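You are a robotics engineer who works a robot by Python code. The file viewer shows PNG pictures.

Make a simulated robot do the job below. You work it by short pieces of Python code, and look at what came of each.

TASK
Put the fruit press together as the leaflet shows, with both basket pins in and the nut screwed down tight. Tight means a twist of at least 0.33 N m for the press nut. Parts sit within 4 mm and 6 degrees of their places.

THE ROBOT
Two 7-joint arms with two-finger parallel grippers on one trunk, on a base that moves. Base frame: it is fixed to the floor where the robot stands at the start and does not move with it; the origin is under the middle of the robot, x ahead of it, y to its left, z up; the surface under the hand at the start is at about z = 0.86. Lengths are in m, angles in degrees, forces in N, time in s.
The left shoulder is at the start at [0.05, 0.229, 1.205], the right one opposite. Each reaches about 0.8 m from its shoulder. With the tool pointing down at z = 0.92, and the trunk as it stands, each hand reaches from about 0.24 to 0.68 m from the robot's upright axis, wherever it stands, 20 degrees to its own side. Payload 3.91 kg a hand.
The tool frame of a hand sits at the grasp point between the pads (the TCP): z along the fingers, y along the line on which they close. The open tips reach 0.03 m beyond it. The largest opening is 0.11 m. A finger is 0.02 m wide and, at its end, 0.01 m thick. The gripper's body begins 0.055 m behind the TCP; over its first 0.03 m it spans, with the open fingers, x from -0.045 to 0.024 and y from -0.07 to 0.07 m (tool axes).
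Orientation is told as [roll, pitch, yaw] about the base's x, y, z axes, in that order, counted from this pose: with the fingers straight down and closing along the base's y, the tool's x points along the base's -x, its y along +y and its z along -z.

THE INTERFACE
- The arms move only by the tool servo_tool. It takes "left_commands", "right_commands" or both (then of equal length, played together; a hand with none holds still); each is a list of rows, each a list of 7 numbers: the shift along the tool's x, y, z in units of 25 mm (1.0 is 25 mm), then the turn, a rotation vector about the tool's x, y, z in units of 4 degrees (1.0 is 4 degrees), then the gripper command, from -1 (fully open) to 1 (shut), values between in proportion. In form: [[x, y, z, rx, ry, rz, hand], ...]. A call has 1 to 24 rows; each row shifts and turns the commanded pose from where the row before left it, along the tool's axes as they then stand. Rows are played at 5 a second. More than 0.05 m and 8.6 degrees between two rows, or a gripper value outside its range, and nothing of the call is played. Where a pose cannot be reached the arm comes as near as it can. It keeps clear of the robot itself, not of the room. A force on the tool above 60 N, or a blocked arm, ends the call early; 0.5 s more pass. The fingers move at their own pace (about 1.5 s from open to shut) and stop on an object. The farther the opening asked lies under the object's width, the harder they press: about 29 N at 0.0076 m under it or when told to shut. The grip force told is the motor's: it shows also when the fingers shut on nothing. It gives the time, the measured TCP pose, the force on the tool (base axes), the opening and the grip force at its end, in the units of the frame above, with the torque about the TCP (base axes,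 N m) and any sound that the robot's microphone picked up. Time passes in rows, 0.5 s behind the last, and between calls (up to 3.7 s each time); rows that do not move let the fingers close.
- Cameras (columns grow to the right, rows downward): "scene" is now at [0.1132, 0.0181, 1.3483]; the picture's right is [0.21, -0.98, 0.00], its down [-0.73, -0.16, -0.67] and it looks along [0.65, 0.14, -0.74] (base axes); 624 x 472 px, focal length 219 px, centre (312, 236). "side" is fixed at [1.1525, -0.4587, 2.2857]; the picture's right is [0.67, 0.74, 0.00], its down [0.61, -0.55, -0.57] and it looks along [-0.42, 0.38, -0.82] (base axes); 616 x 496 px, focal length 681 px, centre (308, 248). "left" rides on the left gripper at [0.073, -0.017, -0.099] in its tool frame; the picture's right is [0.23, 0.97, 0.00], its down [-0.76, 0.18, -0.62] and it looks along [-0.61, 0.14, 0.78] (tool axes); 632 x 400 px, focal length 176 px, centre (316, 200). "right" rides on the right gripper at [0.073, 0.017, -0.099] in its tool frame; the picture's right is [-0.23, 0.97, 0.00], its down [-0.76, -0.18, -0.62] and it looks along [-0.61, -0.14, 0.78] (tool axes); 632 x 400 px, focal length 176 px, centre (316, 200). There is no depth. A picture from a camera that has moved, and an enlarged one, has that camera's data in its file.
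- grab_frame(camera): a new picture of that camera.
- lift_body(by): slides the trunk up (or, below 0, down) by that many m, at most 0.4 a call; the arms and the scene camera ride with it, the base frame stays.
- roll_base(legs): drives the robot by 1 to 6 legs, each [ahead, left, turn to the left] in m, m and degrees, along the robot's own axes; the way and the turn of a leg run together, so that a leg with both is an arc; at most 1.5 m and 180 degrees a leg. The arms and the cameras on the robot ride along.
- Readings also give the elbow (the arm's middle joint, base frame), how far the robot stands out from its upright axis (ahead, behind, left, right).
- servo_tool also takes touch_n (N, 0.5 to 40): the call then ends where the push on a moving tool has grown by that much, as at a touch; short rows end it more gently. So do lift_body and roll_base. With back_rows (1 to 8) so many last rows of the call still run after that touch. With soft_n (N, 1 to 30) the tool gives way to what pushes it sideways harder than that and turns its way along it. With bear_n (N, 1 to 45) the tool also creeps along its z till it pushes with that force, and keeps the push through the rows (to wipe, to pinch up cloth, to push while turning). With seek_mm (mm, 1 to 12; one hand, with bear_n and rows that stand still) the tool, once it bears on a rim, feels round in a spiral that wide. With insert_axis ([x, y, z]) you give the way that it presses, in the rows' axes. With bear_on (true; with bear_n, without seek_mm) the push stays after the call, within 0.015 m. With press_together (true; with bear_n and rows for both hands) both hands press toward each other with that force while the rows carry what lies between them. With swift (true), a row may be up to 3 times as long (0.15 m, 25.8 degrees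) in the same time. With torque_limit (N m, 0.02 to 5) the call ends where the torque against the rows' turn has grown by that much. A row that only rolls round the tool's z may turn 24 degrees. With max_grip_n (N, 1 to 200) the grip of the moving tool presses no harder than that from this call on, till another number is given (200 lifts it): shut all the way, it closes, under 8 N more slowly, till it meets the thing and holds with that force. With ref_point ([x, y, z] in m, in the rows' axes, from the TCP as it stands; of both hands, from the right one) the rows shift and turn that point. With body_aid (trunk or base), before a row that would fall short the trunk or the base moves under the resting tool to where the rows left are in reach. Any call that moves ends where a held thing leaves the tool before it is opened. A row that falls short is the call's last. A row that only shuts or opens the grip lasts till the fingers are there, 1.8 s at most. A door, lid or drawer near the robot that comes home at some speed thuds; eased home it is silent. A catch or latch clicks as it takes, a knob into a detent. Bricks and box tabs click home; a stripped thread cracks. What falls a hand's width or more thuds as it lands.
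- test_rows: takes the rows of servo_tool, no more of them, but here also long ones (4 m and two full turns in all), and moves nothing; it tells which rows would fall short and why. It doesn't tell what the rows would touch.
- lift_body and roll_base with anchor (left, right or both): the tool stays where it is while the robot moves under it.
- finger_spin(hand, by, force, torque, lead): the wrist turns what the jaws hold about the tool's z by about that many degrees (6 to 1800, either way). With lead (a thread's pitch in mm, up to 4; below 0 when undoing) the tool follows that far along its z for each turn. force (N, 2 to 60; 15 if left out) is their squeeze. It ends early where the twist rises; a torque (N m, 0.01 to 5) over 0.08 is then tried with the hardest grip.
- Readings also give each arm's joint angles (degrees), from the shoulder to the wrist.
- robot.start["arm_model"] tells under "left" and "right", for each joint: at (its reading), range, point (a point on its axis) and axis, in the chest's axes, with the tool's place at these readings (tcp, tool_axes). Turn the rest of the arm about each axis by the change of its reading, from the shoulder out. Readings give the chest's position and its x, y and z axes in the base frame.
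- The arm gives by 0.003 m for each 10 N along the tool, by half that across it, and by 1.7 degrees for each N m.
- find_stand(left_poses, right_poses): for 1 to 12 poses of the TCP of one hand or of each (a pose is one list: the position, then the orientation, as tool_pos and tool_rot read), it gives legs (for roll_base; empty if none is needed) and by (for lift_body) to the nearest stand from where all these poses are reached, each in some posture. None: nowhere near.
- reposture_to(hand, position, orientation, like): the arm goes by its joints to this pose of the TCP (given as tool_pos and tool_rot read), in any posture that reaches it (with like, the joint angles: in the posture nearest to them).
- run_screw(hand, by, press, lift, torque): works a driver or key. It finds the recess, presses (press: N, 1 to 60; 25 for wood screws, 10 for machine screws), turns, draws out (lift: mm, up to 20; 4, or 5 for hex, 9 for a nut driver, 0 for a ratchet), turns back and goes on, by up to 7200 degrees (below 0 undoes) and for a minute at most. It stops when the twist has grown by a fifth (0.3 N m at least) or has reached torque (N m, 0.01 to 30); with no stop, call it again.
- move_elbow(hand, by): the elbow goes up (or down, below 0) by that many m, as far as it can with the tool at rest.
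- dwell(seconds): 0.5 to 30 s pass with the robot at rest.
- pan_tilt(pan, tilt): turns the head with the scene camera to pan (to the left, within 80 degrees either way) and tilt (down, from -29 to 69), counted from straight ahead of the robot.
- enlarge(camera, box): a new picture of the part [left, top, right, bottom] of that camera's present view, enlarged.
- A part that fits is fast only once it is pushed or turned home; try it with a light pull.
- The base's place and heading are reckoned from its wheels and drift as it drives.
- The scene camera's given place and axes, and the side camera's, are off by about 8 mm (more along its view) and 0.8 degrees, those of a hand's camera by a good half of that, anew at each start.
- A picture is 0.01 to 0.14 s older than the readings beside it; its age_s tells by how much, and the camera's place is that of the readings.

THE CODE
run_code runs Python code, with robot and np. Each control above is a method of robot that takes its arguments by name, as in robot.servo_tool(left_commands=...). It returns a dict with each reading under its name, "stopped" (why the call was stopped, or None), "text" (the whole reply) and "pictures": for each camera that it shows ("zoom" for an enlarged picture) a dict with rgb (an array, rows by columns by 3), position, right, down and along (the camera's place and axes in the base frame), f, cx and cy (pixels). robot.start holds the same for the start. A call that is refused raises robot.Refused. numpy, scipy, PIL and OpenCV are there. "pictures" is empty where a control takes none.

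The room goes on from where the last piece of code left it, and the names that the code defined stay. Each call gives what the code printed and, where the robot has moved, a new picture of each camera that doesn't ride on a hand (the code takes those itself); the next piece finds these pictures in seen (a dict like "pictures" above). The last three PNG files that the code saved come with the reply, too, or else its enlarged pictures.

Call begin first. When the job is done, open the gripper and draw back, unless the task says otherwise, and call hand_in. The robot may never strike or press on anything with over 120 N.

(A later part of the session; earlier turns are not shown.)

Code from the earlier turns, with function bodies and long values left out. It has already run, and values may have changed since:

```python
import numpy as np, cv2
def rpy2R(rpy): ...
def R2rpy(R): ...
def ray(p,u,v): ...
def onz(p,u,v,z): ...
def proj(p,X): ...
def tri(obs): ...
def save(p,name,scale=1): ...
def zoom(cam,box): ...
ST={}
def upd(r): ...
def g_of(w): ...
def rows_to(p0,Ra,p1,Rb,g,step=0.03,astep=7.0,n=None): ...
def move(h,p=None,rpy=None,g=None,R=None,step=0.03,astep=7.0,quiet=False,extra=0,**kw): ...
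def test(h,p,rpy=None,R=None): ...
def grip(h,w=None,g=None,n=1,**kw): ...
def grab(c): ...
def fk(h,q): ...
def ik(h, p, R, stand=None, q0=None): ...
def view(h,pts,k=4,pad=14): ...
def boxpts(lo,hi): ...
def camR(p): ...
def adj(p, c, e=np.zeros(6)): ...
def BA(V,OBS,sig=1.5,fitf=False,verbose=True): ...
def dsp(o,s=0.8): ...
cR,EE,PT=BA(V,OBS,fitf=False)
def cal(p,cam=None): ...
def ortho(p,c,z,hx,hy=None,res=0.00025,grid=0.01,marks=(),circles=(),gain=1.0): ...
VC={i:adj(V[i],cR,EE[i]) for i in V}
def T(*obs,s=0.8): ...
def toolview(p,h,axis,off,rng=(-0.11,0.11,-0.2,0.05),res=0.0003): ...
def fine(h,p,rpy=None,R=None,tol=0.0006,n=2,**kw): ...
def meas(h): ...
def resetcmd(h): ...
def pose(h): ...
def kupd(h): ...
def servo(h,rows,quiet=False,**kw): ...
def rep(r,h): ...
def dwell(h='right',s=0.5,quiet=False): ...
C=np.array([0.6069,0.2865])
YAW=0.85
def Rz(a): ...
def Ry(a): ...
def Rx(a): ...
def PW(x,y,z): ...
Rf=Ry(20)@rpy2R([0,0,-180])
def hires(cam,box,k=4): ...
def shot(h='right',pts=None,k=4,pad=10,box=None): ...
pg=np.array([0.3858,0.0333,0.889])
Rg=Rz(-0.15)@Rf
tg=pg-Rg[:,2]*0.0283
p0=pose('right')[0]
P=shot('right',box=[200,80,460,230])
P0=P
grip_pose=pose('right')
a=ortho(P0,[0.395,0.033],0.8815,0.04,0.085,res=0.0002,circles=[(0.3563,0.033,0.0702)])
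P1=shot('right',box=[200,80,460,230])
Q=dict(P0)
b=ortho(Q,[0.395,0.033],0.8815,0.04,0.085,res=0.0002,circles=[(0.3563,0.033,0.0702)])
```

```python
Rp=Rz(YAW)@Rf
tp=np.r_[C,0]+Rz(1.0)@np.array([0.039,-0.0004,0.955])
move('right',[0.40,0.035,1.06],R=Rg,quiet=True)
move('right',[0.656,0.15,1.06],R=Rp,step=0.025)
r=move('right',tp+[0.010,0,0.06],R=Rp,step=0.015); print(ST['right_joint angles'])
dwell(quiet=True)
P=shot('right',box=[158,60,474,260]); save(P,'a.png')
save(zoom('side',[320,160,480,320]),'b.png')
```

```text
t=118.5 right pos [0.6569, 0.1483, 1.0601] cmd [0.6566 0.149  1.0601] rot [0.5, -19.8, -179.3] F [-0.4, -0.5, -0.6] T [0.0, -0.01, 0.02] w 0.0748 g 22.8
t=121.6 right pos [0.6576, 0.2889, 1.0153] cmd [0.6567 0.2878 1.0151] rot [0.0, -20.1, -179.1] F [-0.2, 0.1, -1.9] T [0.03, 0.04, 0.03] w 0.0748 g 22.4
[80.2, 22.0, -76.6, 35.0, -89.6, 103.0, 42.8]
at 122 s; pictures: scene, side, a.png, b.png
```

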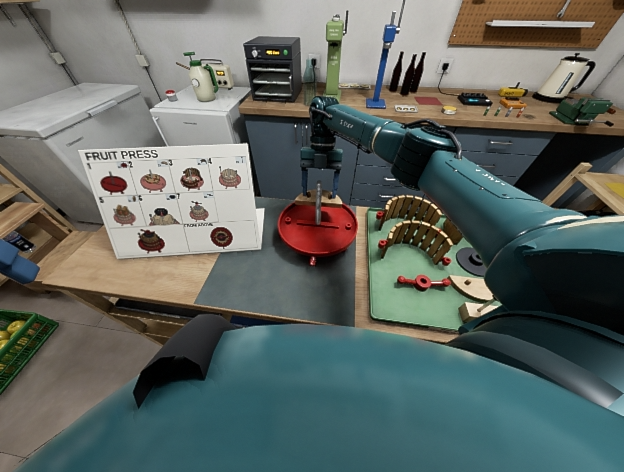

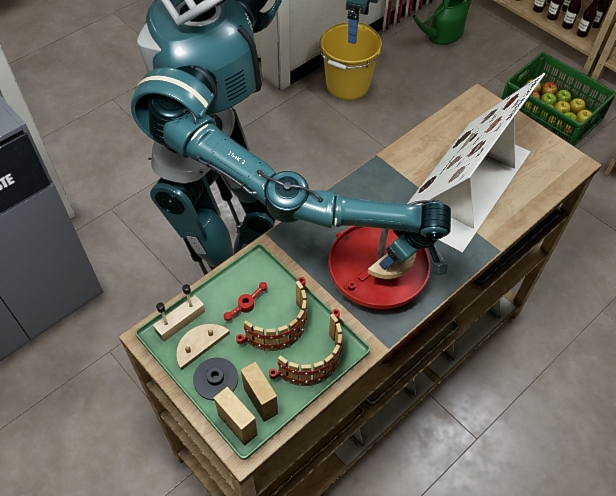

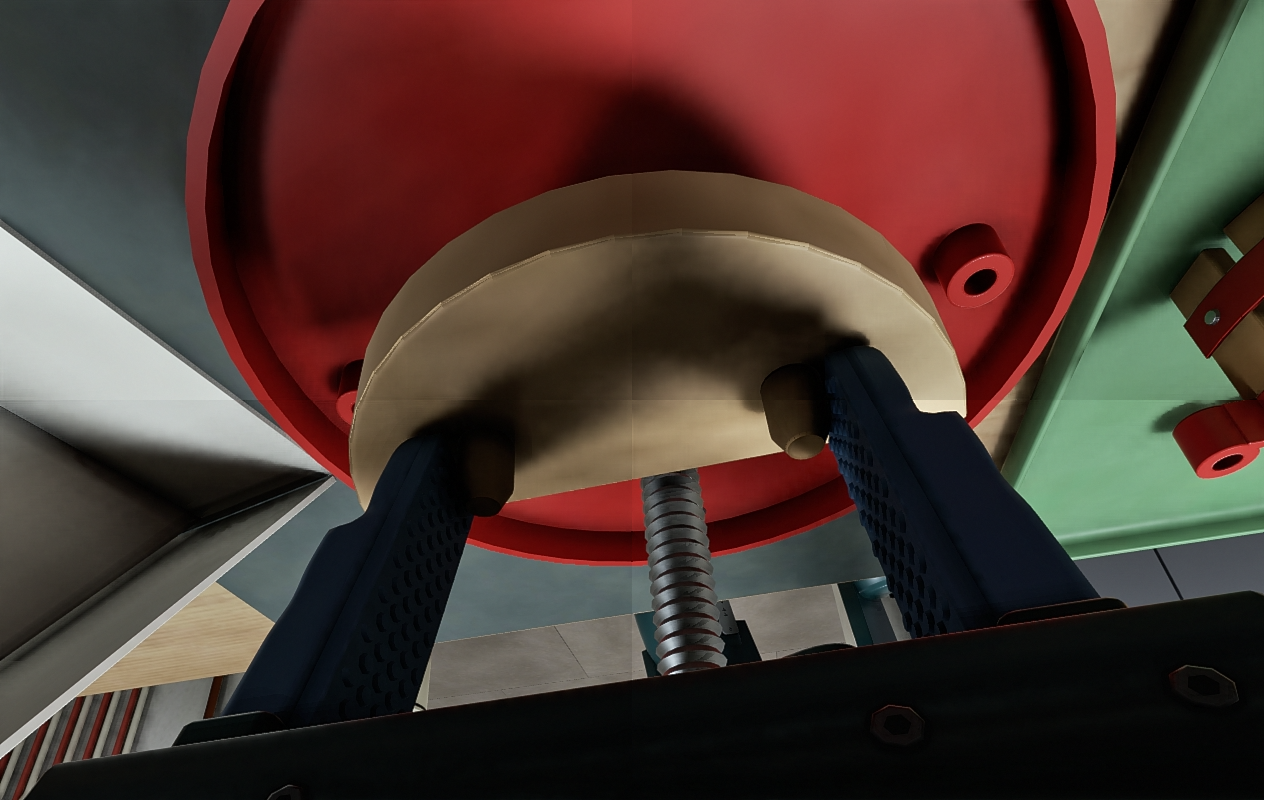

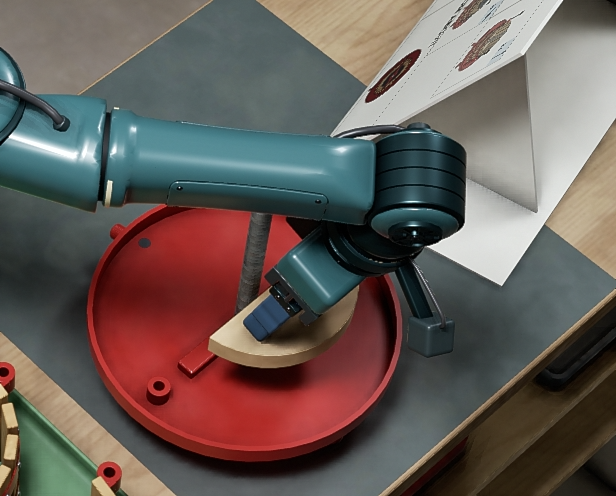

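```python
r=move('right',tp+[0.005,0,0.02],R=Rp,step=0.01,touch_n=4,quiet=True)
r=move('right',tp+[0.004,0,0.004],R=Rp,step=0.004,touch_n=3); dwell()
P=shot('right',box=[200,80,474,240]); save(P,'a.png')
zb=pose('right')[0][2]-0.9153+0.8815
a=ortho(P,C+[0.025,0],0.9185,0.055,0.115,res=0.0002,marks=[PT['sockL'],PT['sockR']])
cb=pose('right')[0][:2]-(tp[:2]-C)
b=ortho(P,C+[0.035,0],zb,0.045,0.115,res=0.0002,circles=[(cb[0],cb[1],0.0702)])
print(cb,zb); save(np.vstack([a,b]),'b.png')
```

```text
t=125.3 right pos [0.6495, 0.2872, 0.9576] cmd [0.6498 0.2869 0.9586] rot [0.0, -20.1, -179.1] F [-0.6, 0.4, -1.4] T [-0.04, 0.0, 0.02] w 0.0748 g 22.5
t=125.8 right pos [0.6495, 0.2872, 0.9579] cmd [0.6498 0.2869 0.9586] rot [0.0, -20.0, -179.1] F [0.29, 0.02, -1.04] T [0.04, -0.01, 0.0] w 0.0748 g 22.4
[0.6108 0.2866] 0.9248360139238223
at 126 s; pictures: scene, side, a.png, b.png
```

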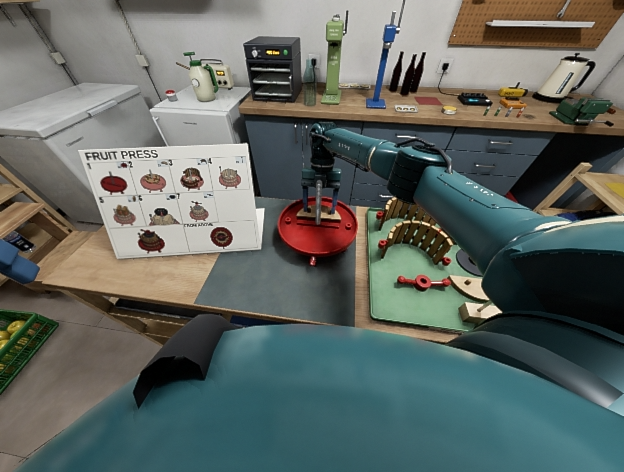

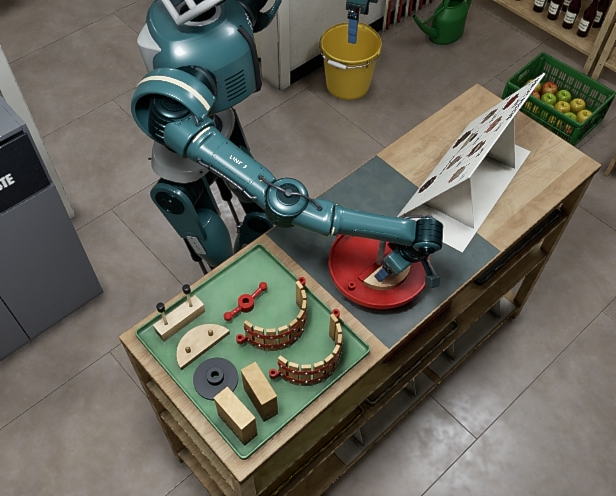

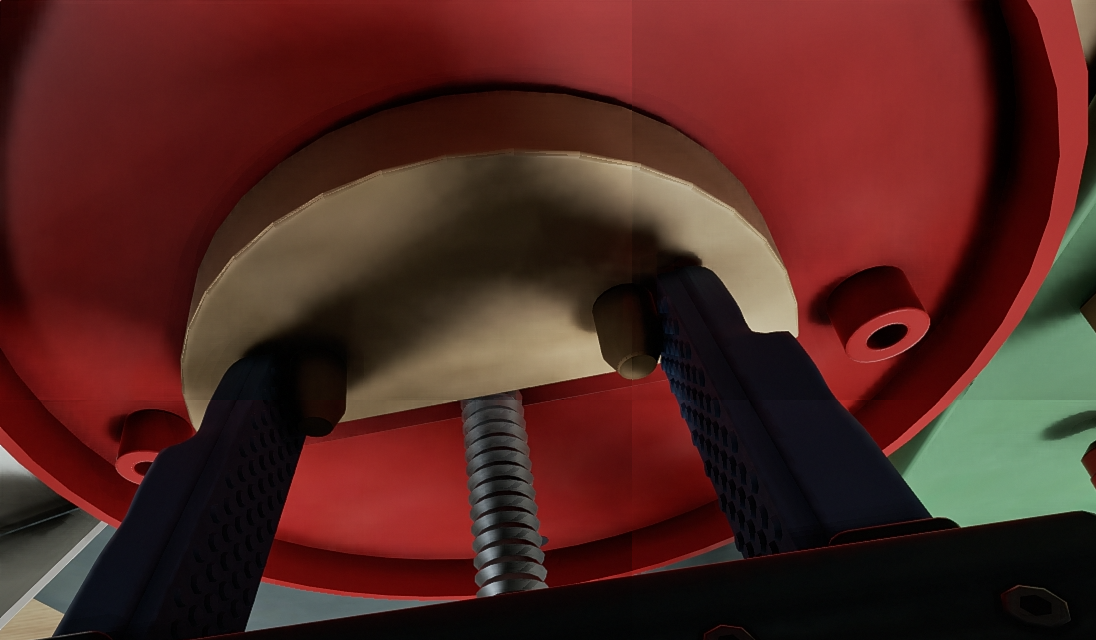

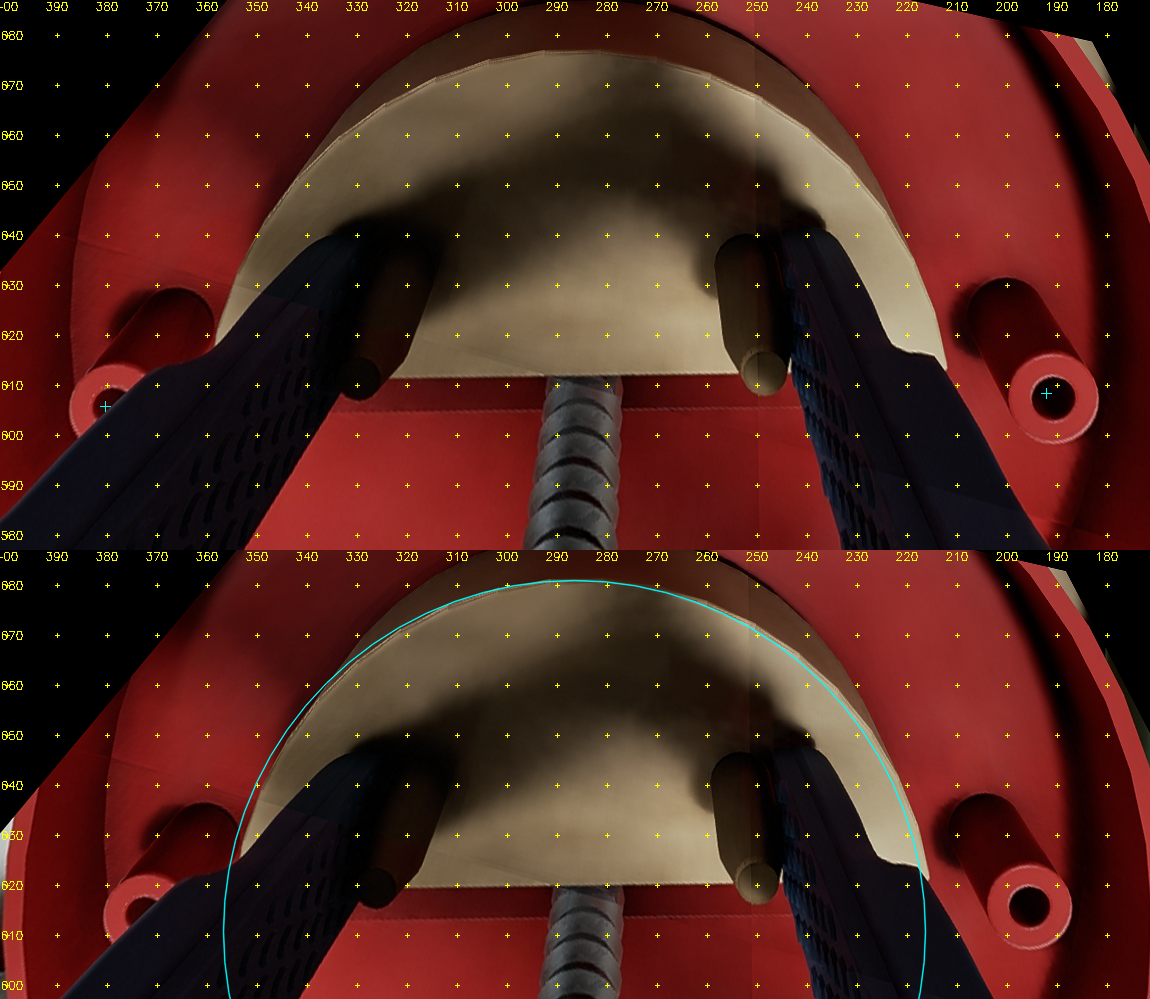

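```python
p=pose('right')[0]
r=move('right',p+[-0.004,0,-0.001],step=0.002,touch_n=3)
p=pose('right')[0]
r=move('right',p+[0,0,-0.008],step=0.001,touch_n=3); dwell()
P=shot('right',box=[200,80,474,240])
a=ortho(P,C+[0.025,0],0.9185,0.055,0.115,res=0.0002,marks=[PT['sockL'],PT['sockR']])
zb=pose('right')[0][2]-0.9153+0.8815; print(zb)
b=ortho(P,C+[0.035,0],zb,0.045,0.115,res=0.0002,circles=[(0.6064,0.2850,0.0702)])
save(np.vstack([a,b]),'b.png')
```

```text
t=126.8 right pos [0.6468, 0.2872, 0.957] cmd [0.646  0.287  0.9575] rot [0.0, -20.0, -179.2] F [-0.5, -0.6, -1.7] T [-0.03, -0.03, 0.03] w 0.0748 g 22.2
t=128.5 right pos [0.648, 0.288, 0.9564] cmd [0.646  0.287  0.9564] rot [0.0, -20.0, -179.2] F [0.7, -0.4, -0.2] T [-0.03, 0.02, 0.02] w 0.0748 g 22.2
   * stopped in row 6 (right hand) : the force on the tool changed by as much as was asked; the commanded pose now lies on the row's line, as far along as the tool got
t=129.0 right pos [0.648, 0.288, 0.9564] cmd [0.646  0.287  0.9564] rot [0.0, -20.0, -179.2] F [0.05, -0.27, -0.26] T [0.02, -0.01, -0.02] w 0.0748 g 22.6
0.9226
at 129 s; pictures: scene, side, b.png
```

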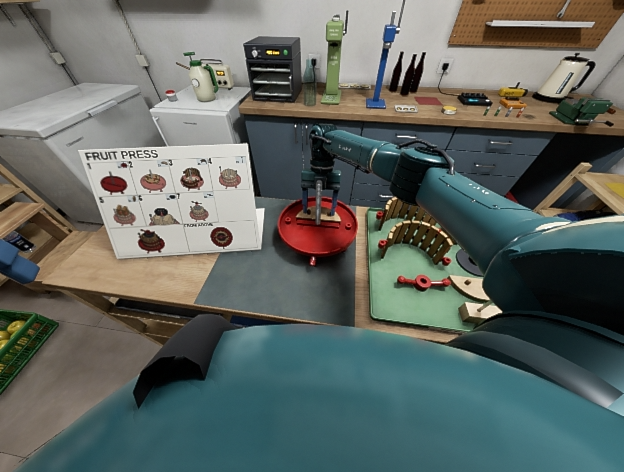

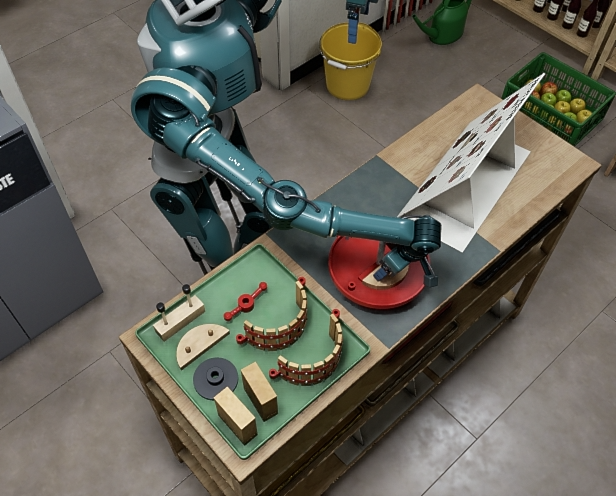

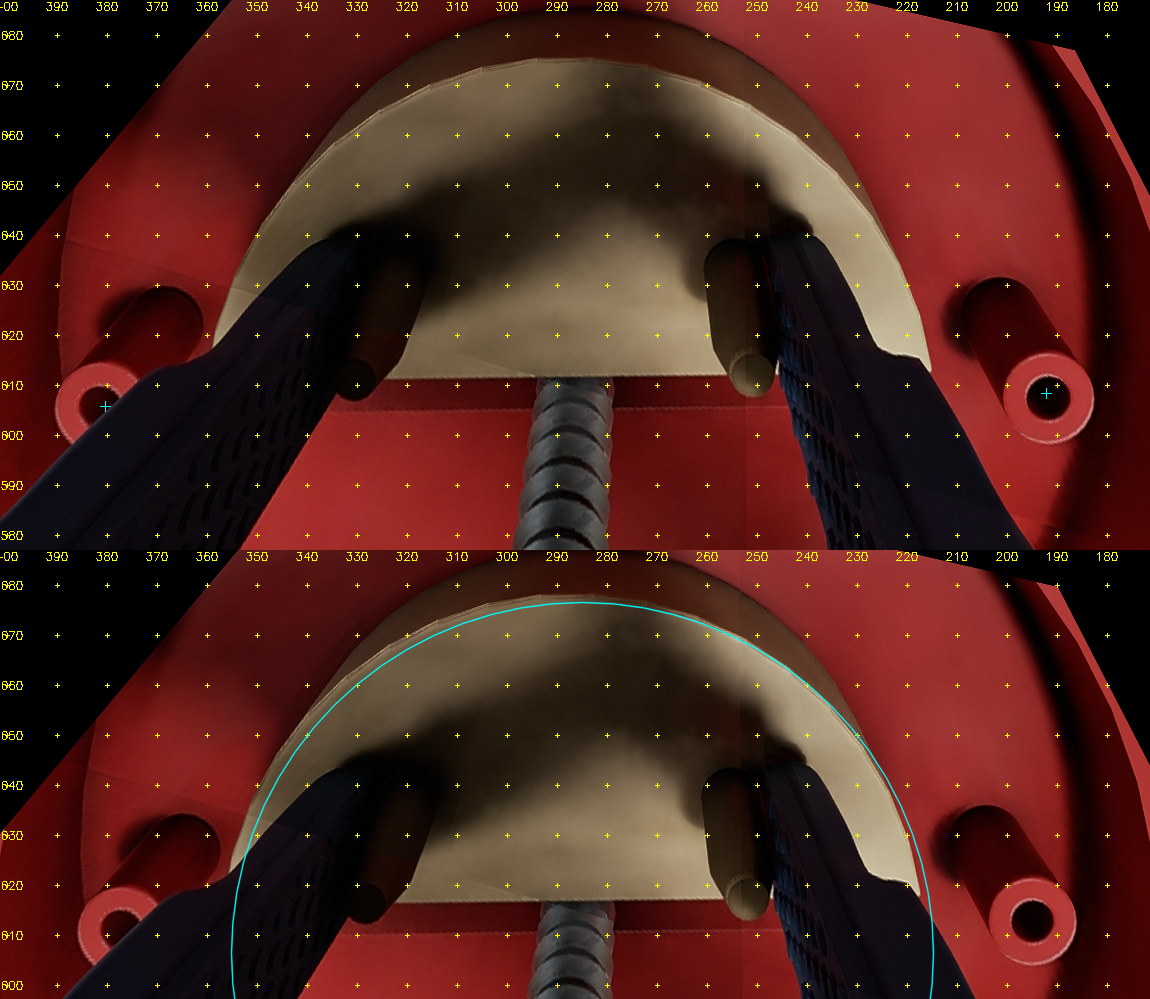

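```python
grip('right',w=0.092,n=2)
p,R=pose('right')
move('right',p-R[:,2]*0.02+[0,0,0.01],step=0.008,quiet=True)
move('right',[0.665,0.287,1.05],step=0.02,quiet=True)
move('right',[0.65,0.287,1.14],R=Rz(YAW)@rpy2R([0,0,-180]),step=0.02,quiet=True)
move('right',[0.58,0.25,1.14]); dwell(quiet=True)
P=shot('right',pts=boxpts([0.53,0.18,0.92],[0.69,0.39,0.92]),k=5)
VC[10]=P
save(ortho(P,C+[0.025,0],0.9215,0.055,0.115,res=0.0002,marks=[PT['sockL'],PT['sockR']],circles=[(C[0],C[1],0.0702)]),'a.png')
```

```text
t=129.8 right pos [0.648, 0.288, 0.9563] cmd [0.646  0.287  0.9564] rot [0.0, -20.0, -179.2] F [-0.12, 0.06, -0.12] T [0.0, 0.02, 0.0] w 0.092 g 0.1
t=135.4 right pos [0.5775, 0.2503, 1.1406] cmd [0.5792 0.2501 1.1402] rot [-0.1, 0.1, -179.3] F [1.2, 0.5, 1.5] T [-0.02, 0.03, -0.03] w 0.092 g 0.1
at 136 s; pictures: scene, side, a.png
```

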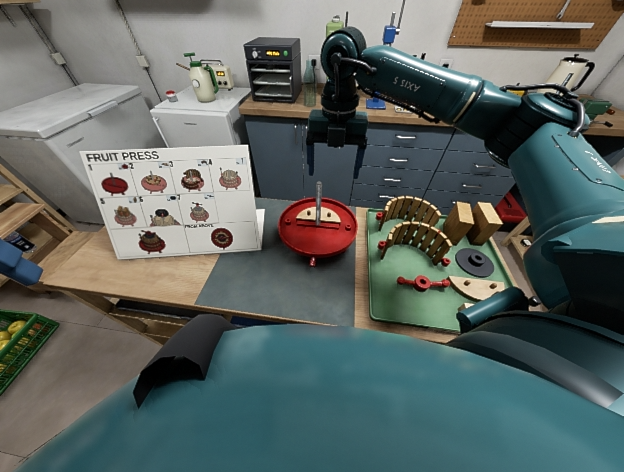

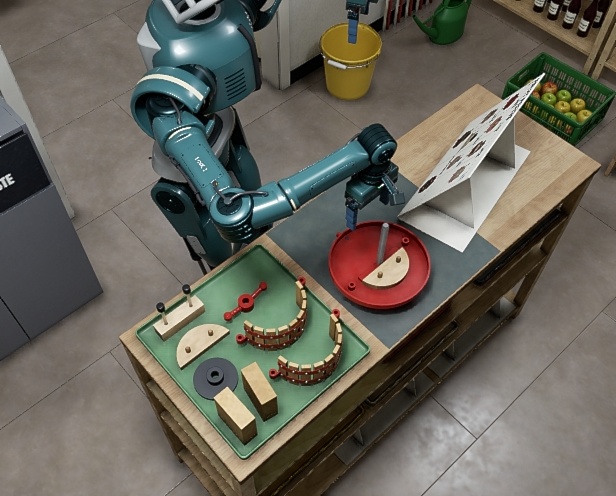

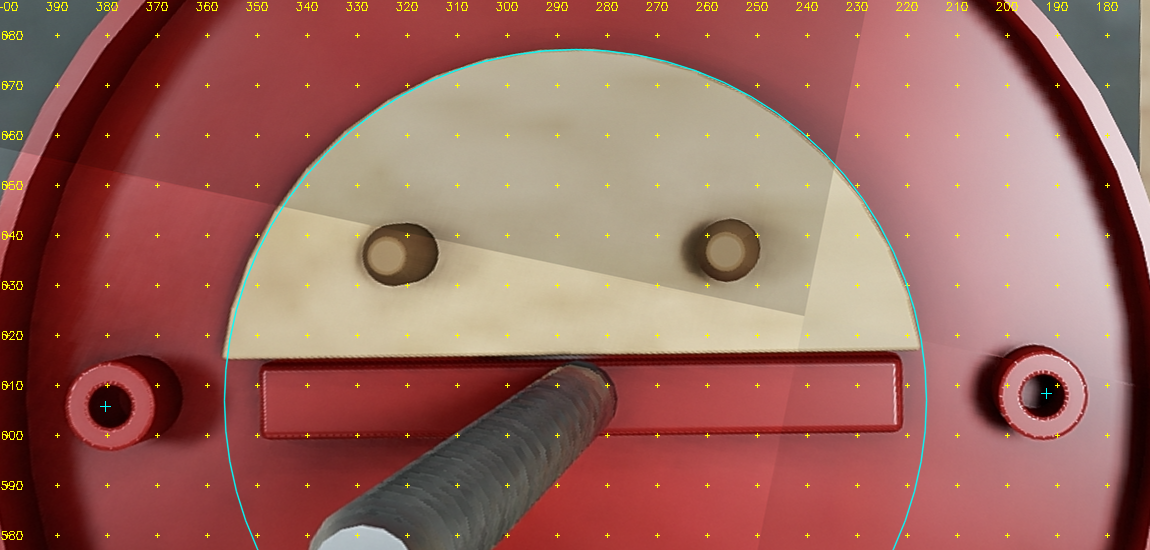

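```python
Rn=Ry(-20)@rpy2R([0,0,0]); print(Rn[:,2])
pg2=np.array([0.472,-0.157,0.889]); tg2=pg2-Rn[:,2]*0.0283
print(ik('right',tg2,Rn)); print(ik('right',tg2+[0,0,0.15],Rn))
move('right',[0.52,0.05,1.13],[0,0,-90],quiet=True)
move('right',[0.48,-0.13,1.10],[0,0,-30]); print(ST['right_joint angles'])
print(test('right',tg2+[0,0,0.13],R=Rn)); print(test('right',tg2,R=Rn))
dwell(quiet=True)
P=shot('right',pts=boxpts([0.36,-0.23,0.88],[0.50,-0.08,0.98]),k=4); VC[11]=P; save(P,'a.png')
save(ortho(P,[0.39,-0.153],0.9795,0.03,0.07,res=0.0002,gain=1.5),'b.png')
```

```text
[ 0.342   0.     -0.9397]
(np.float64(0.0), array([  44.,  117., -101.,  122., -136.,   23., -111.]))
(np.float64(0.0), array([  78.,  137.,  -89.,  131.,  -97.,   61., -153.]))
t=141.3 right pos [0.4789, -0.1293, 1.1] cmd [ 0.4793 -0.1296  1.1   ] rot [-0.2, 0.0, -30.1] F [-0.4, 0.9, -0.6] T [0.01, -0.01, -0.03] w 0.092 g 0.1
[85.4, 118.7, -80.2, 119.7, -85.4, 94.0, -118.4]
every row is in reach
every row is in reach
at 142 s; pictures: scene, side, a.png, b.png
```

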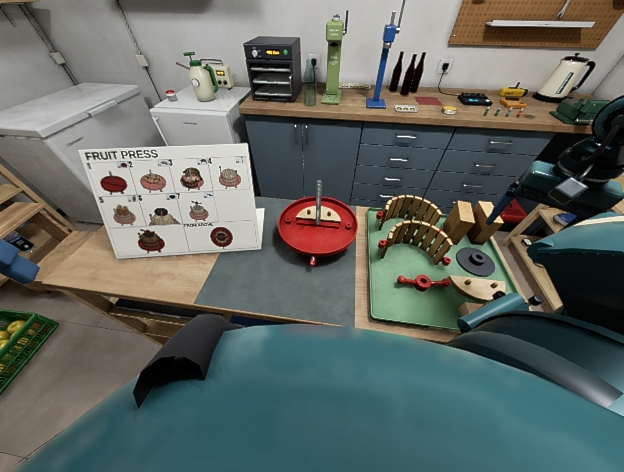

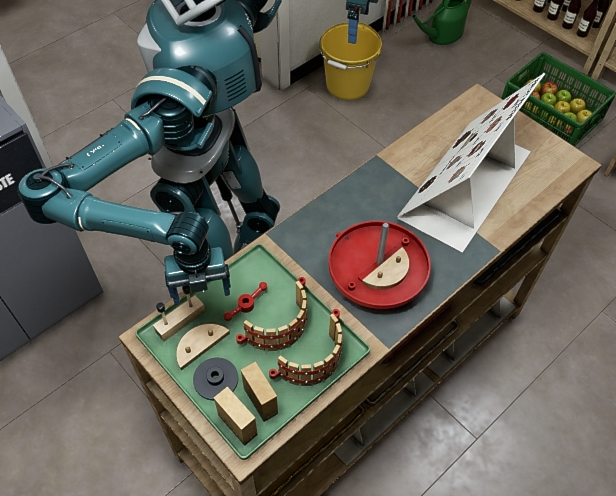

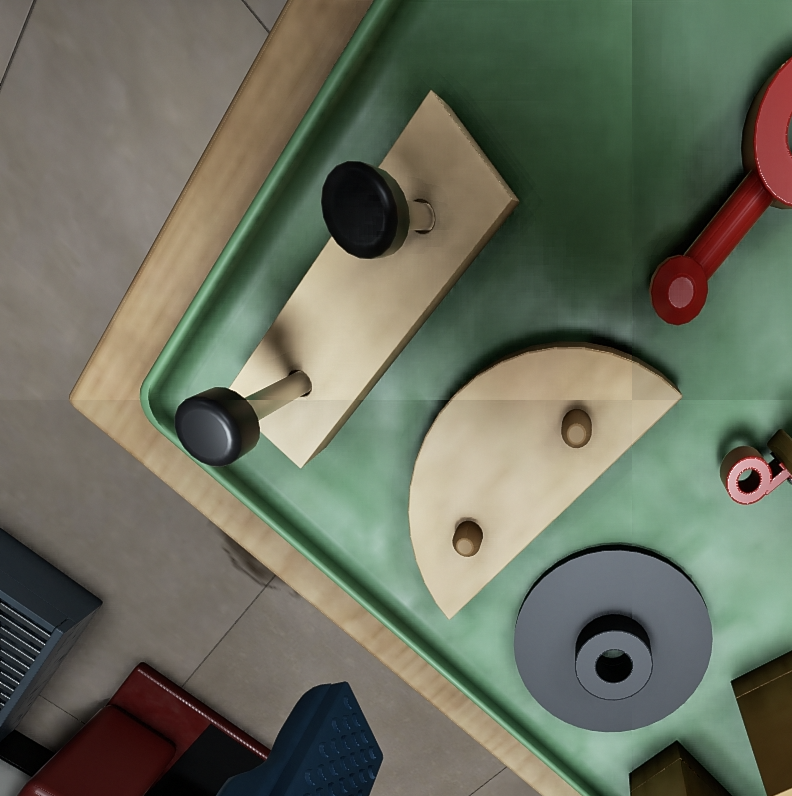

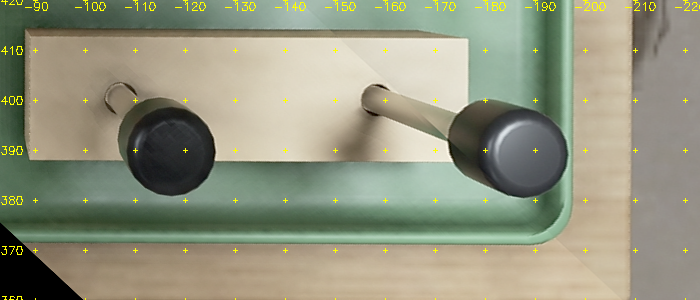

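```python
move('right',tg2+[0.004,0,0.13],R=Rn,g=g_of(0.094),step=0.02); print(ST['right_joint angles'],ST['right_elbow'])
move('right',tg2+[0.003,0,0.025],R=Rn,step=0.005,touch_n=4); dwell(); print(ST['right_joint angles'],ST['right_elbow'])
P=shot('right',box=[200,0,460,210]); save(P,'a.png')
save(ortho(P,[0.462,-0.157],0.8815,0.04,0.085,res=0.0002,circles=[(0.472,-0.157+s*0.032,0.006) for s in(1,-1)],gain=1.3),'b.png')
save(zoom('side',[110,240,270,400]),'c.png')
```

```text
t=143.5 right pos [0.4648, -0.1563, 1.0461] cmd [ 0.4656 -0.1567  1.0458] rot [-0.1, -20.0, -0.2] F [-0.9, -0.3, 0.5] T [0.01, 0.01, -0.01] w 0.0939 g 0.1
[88.9, 135.9, -95.4, 130.2, -102.3, 66.8, -153.2] [0.1208, -0.2631, 1.2524]
t=148.3 right pos [0.467, -0.1581, 0.9396] cmd [ 0.466  -0.1574  0.9402] rot [0.0, -19.8, -0.2] F [0.1, 0.0, -0.6] T [-0.01, 0.01, 0.02] w 0.0939 g 0.0
t=148.8 right pos [0.4671, -0.1581, 0.9399] cmd [ 0.466  -0.1574  0.9402] rot [0.0, -19.9, -0.2] F [-0.17, 0.11, 0.02] T [-0.06, 0.0, 0.03] w 0.0939 g 0.0
[91.0, 130.4, -117.8, 124.1, -118.0, 51.1, -146.8] [0.1462, -0.2678, 1.2353]
at 149 s; pictures: scene, side, a.png, b.png, c.png
```

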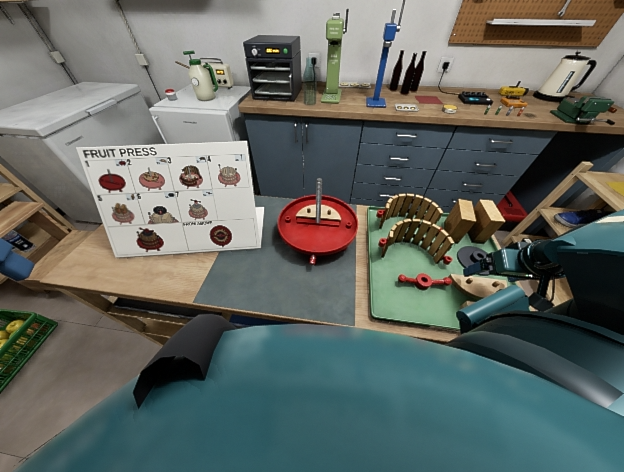

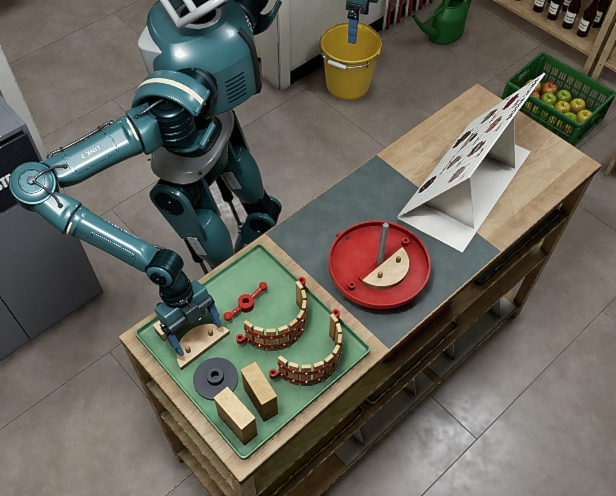

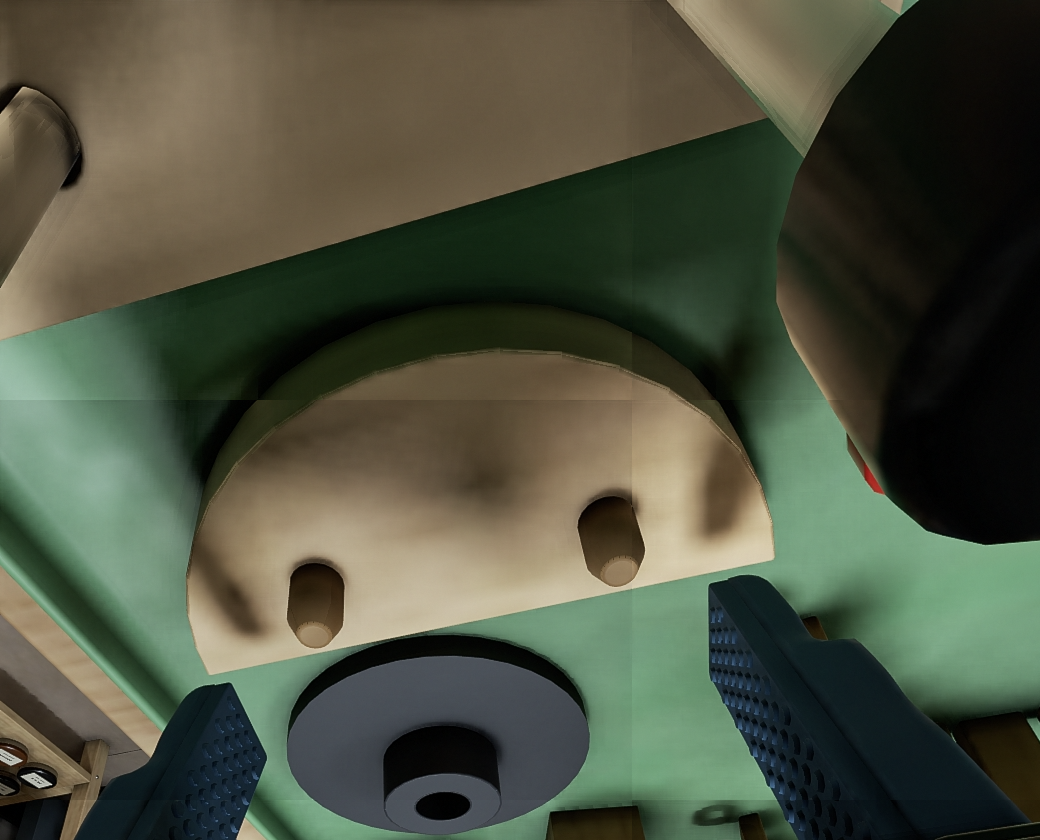

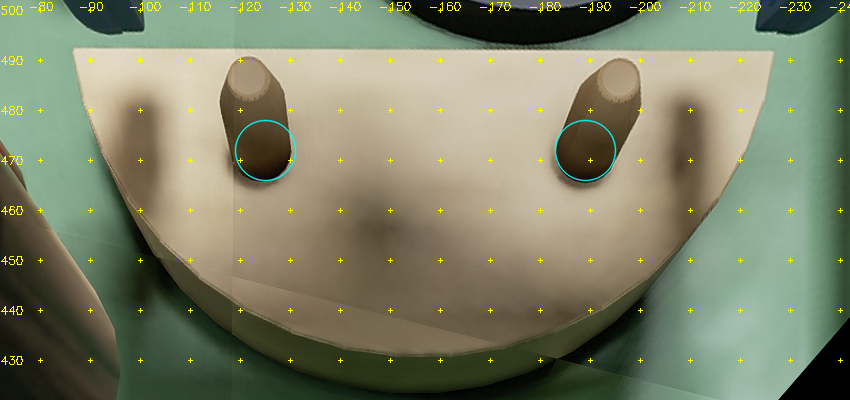

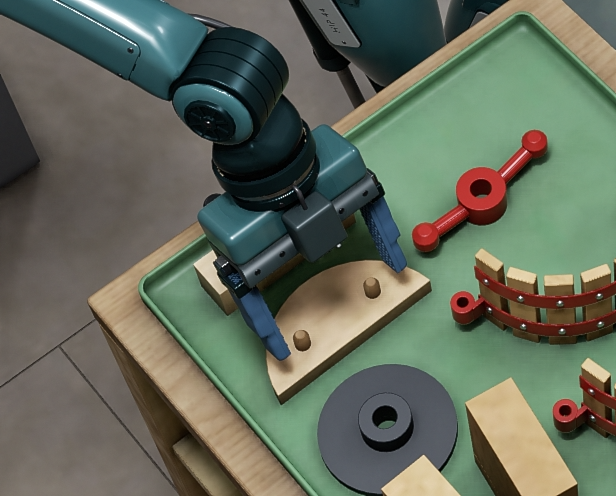

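```python
Rg=Rz(-0.25)@Rn; tg2=np.array([0.4717,-0.1568,0.889])-Rg[:,2]*0.0283
move('right',tg2+[0,0,0.004],R=Rg,step=0.004,quiet=True,touch_n=3)
r=move('right',tg2+[0,0,-0.004],R=Rg,step=0.001,touch_n=2.5)
p0=pose('right')[0]
move('right',p0+[0,0,0.001],quiet=True)
r=grip('right',g=1); dwell()
P0=shot('right',box=[200,80,460,230]); grip_pose=pose('right')
a=ortho(P0,[0.462,-0.157],0.8815,0.04,0.085,res=0.0002,circles=[(0.5015,-0.1568,0.0702)],gain=1.3)
if 0.07<ST['right_width']<0.078:
    move('right',grip_pose[0]+[0.002,0,0.03],step=0.006,touch_n=4); dwell()
    P1=shot('right',box=[200,80,460,230])
    Q=dict(P0); Q['rgb']=P1['rgb']
    b=ortho(Q,[0.462,-0.157],0.8815,0.04,0.085,res=0.0002,circles=[(0.5015,-0.1568,0.0702)],gain=1.3)
    save(np.vstack([a,b]),'a.png')
```

```text
t=152.3 right pos [0.4617, -0.1578, 0.9145] cmd [ 0.4622 -0.1568  0.9145] rot [0.0, -19.9, -0.2] F [-0.1, -0.2, 1.0] T [-0.02, 0.0, 0.02] w 0.0939 g 0.0
   * stopped in row 7 (right hand) : the force on the tool changed by as much as was asked; the commanded pose now lies on the row's line, as far along as the tool got
t=153.9 right pos [0.4624, -0.1574, 0.9154] cmd [ 0.4623 -0.157   0.9155] rot [0.0, -19.9, -0.2] F [0.14, 0.05, -0.06] T [0.01, 0.01, -0.02] w 0.0751 g 23.0
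t=154.4 right pos [0.4624, -0.1574, 0.9154] cmd [ 0.4623 -0.157   0.9155] rot [0.0, -19.9, -0.2] F [0.13, -0.04, -0.23] T [0.03, -0.01, 0.03] w 0.075 g 22.8
t=156.0 right pos [0.4627, -0.1582, 0.9454] cmd [ 0.4638 -0.1574  0.9454] rot [0.0, -19.9, -0.1] F [1.3, -0.2, -0.6] T [-0.02, 0.02, 0.04] w 0.075 g 22.3
t=156.5 right pos [0.4625, -0.1584, 0.945] cmd [ 0.4638 -0.1574  0.9454] rot [0.0, -19.9, -0.2] F [0.38, 0.03, -0.61] T [0.02, -0.01, -0.01] w 0.075 g 22.1
at 157 s; pictures: scene, side, a.png
```

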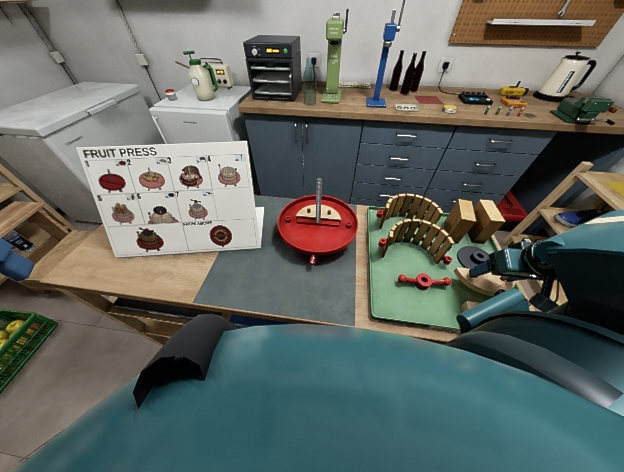

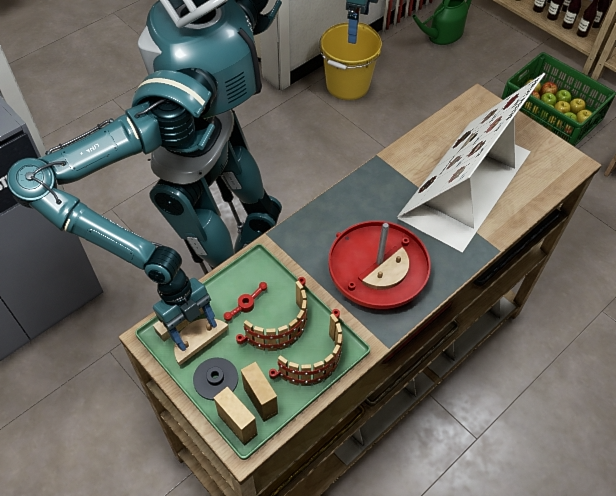

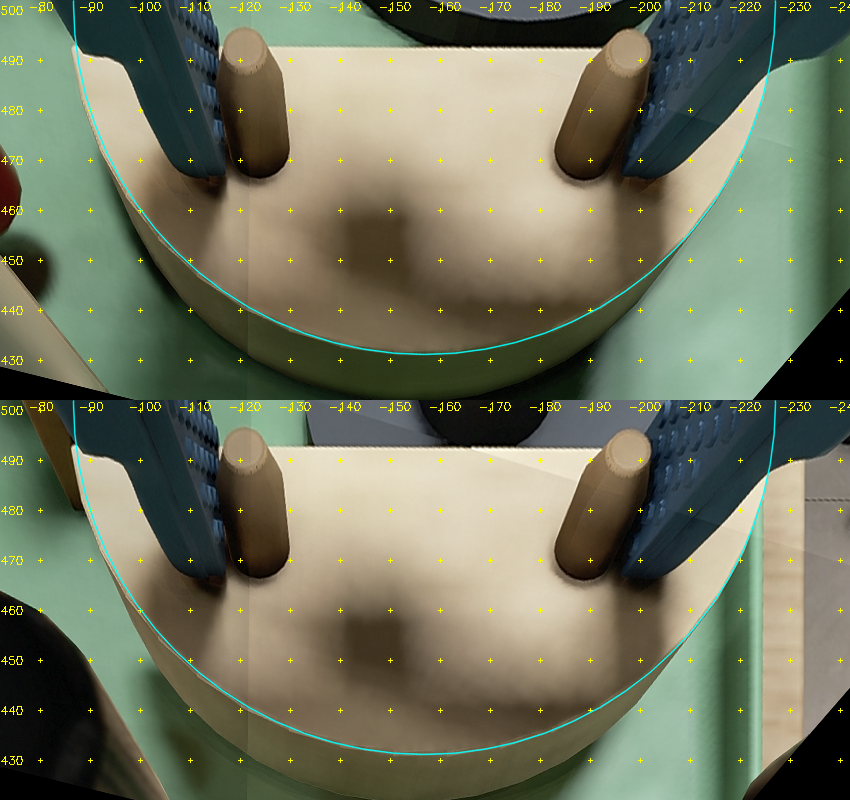

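```python
Rp=Rz(YAW)@Rn
tp=np.r_[C,0]+Rz(1.1)@np.array([-0.0394,-0.0005,0.9562])
move('right',[0.47,-0.157,1.08],step=0.015,quiet=True)
move('right',[0.51,0.10,1.08],R=Rp,step=0.025,quiet=True)
move('right',tp+[-0.015,0,0.08],R=Rp,step=0.02); print(ST['right_joint angles'])
r=move('right',tp+[-0.005,0,0.02],R=Rp,step=0.005,touch_n=4,quiet=True)
r=move('right',tp+[-0.004,0,0.004],R=Rp,step=0.004,touch_n=3); dwell()
def chk_board():
    P=shot('right',box=[200,80,474,240])
    a=ortho(P,C+[-0.015,0],0.9185,0.04,0.115,res=0.0002,marks=[PT['sockL'],PT['sockR']])
    zb=pose('right')[0][2]-0.9155+0.8815; print(zb)
    b=ortho(P,C+[-0.025,0],zb,0.055,0.115,res=0.0002,circles=[(C[0],C[1],0.0702)])
    save(np.vstack([a,b]),'b.png'); return P
P=chk_board()
```

```text
t=164.0 right pos [0.5516, 0.2832, 1.0363] cmd [0.552  0.2841 1.0363] rot [0.2, -20.1, 1.0] F [-1.1, 0.5, -1.4] T [0.03, -0.01, -0.02] w 0.075 g 22.4
[80.3, 44.5, -85.8, 108.6, -117.5, 90.6, -87.2]
t=168.5 right pos [0.5634, 0.2861, 0.9611] cmd [0.5635 0.2855 0.9605] rot [0.1, -20.1, 0.5] F [-0.2, 0.3, -0.9] T [-0.04, 0.01, 0.0] w 0.075 g 22.1
t=169.0 right pos [0.5634, 0.2862, 0.9612] cmd [0.5635 0.2855 0.9605] rot [0.1, -20.1, 0.5] F [-0.25, 0.46, -0.33] T [0.04, 0.0, -0.01] w 0.075 g 22.6
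0.9264516791860475
at 169 s; pictures: scene, side, b.png
```

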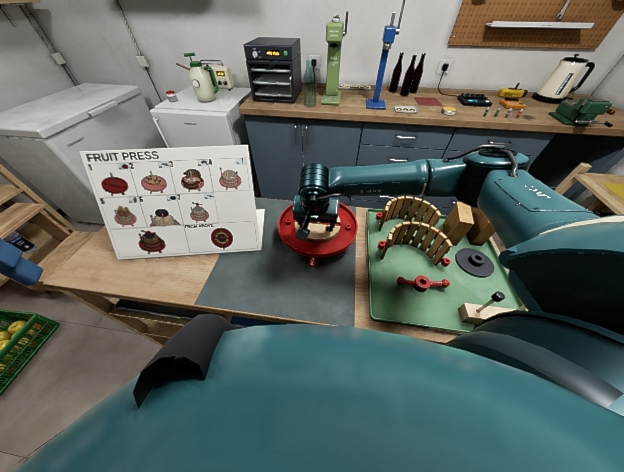

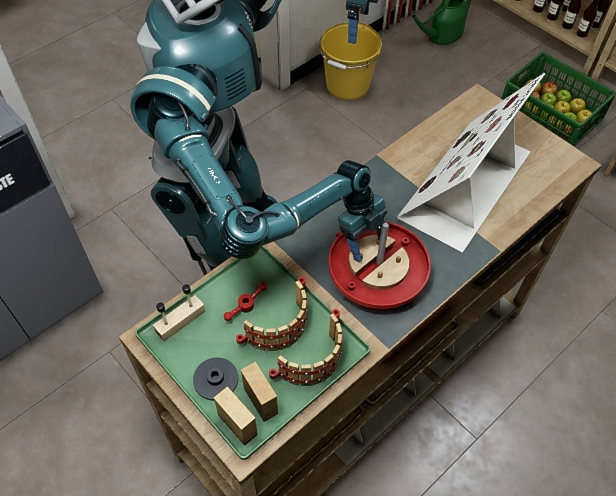

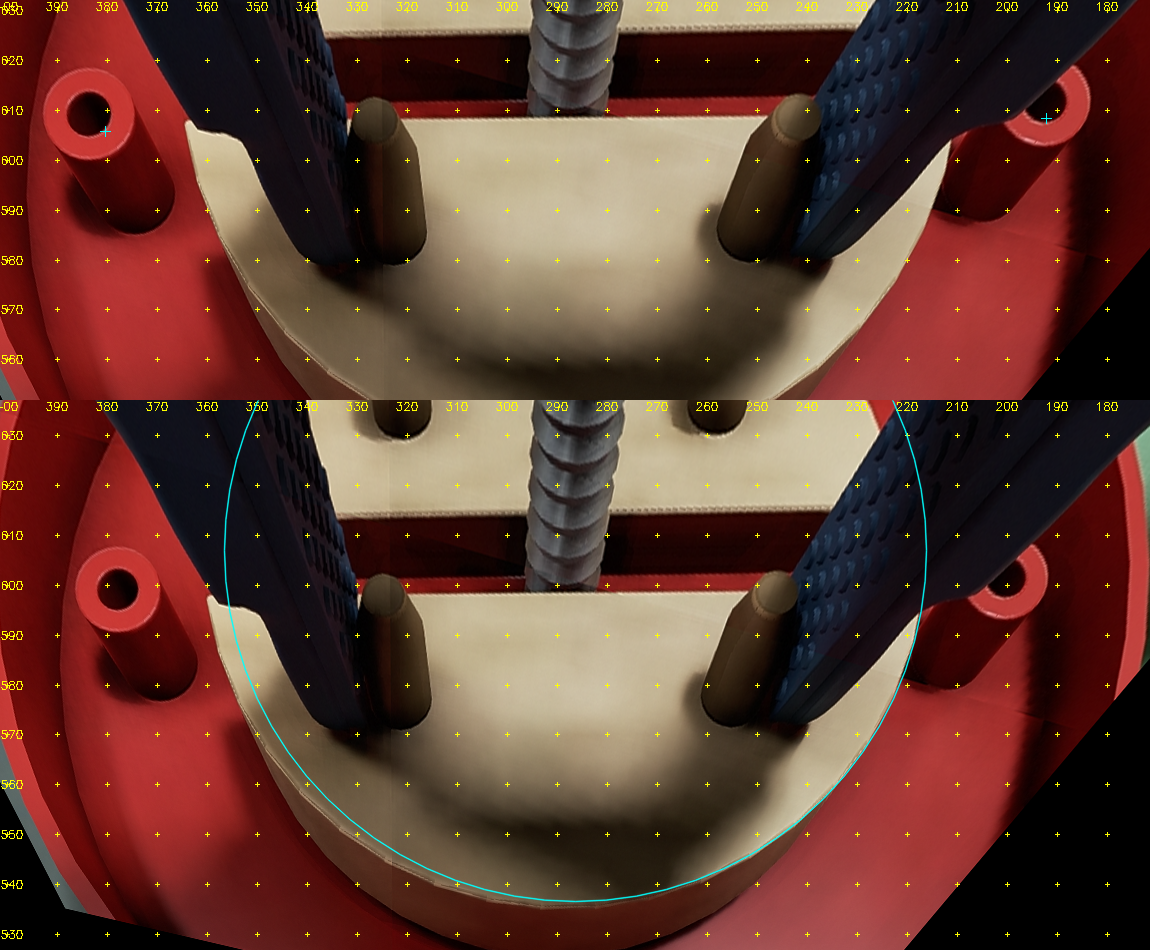

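```python
p=pose('right')[0]
r=move('right',p+[0.0034,-0.0005,-0.002],step=0.002,touch_n=3)
p=pose('right')[0]
r=move('right',p+[0,0,-0.008],step=0.001,touch_n=3); dwell()
P=chk_board()
```

```text
t=169.7 right pos [0.567, 0.2867, 0.9581] cmd [0.5669 0.2854 0.9584] rot [0.1, -20.1, 0.5] F [-0.5, 0.5, 0.0] T [0.02, 0.0, 0.0] w 0.075 g 22.6
t=171.3 right pos [0.5675, 0.2851, 0.9554] cmd [0.5669 0.2854 0.9554] rot [0.0, -20.2, 0.6] F [-0.2, 0.9, 0.1] T [-0.05, -0.01, -0.01] w 0.075 g 22.8
   * stopped in row 6 (right hand) : the force on the tool changed by as much as was asked; the commanded pose now lies on the row's line, as far along as the tool got
t=171.8 right pos [0.5675, 0.2851, 0.9554] cmd [0.5669 0.2854 0.9554] rot [0.0, -20.2, 0.5] F [0.13, -0.11, 0.63] T [-0.05, -0.02, 0.01] w 0.075 g 22.3
0.9214
at 172 s; pictures: scene, side, b.png
```

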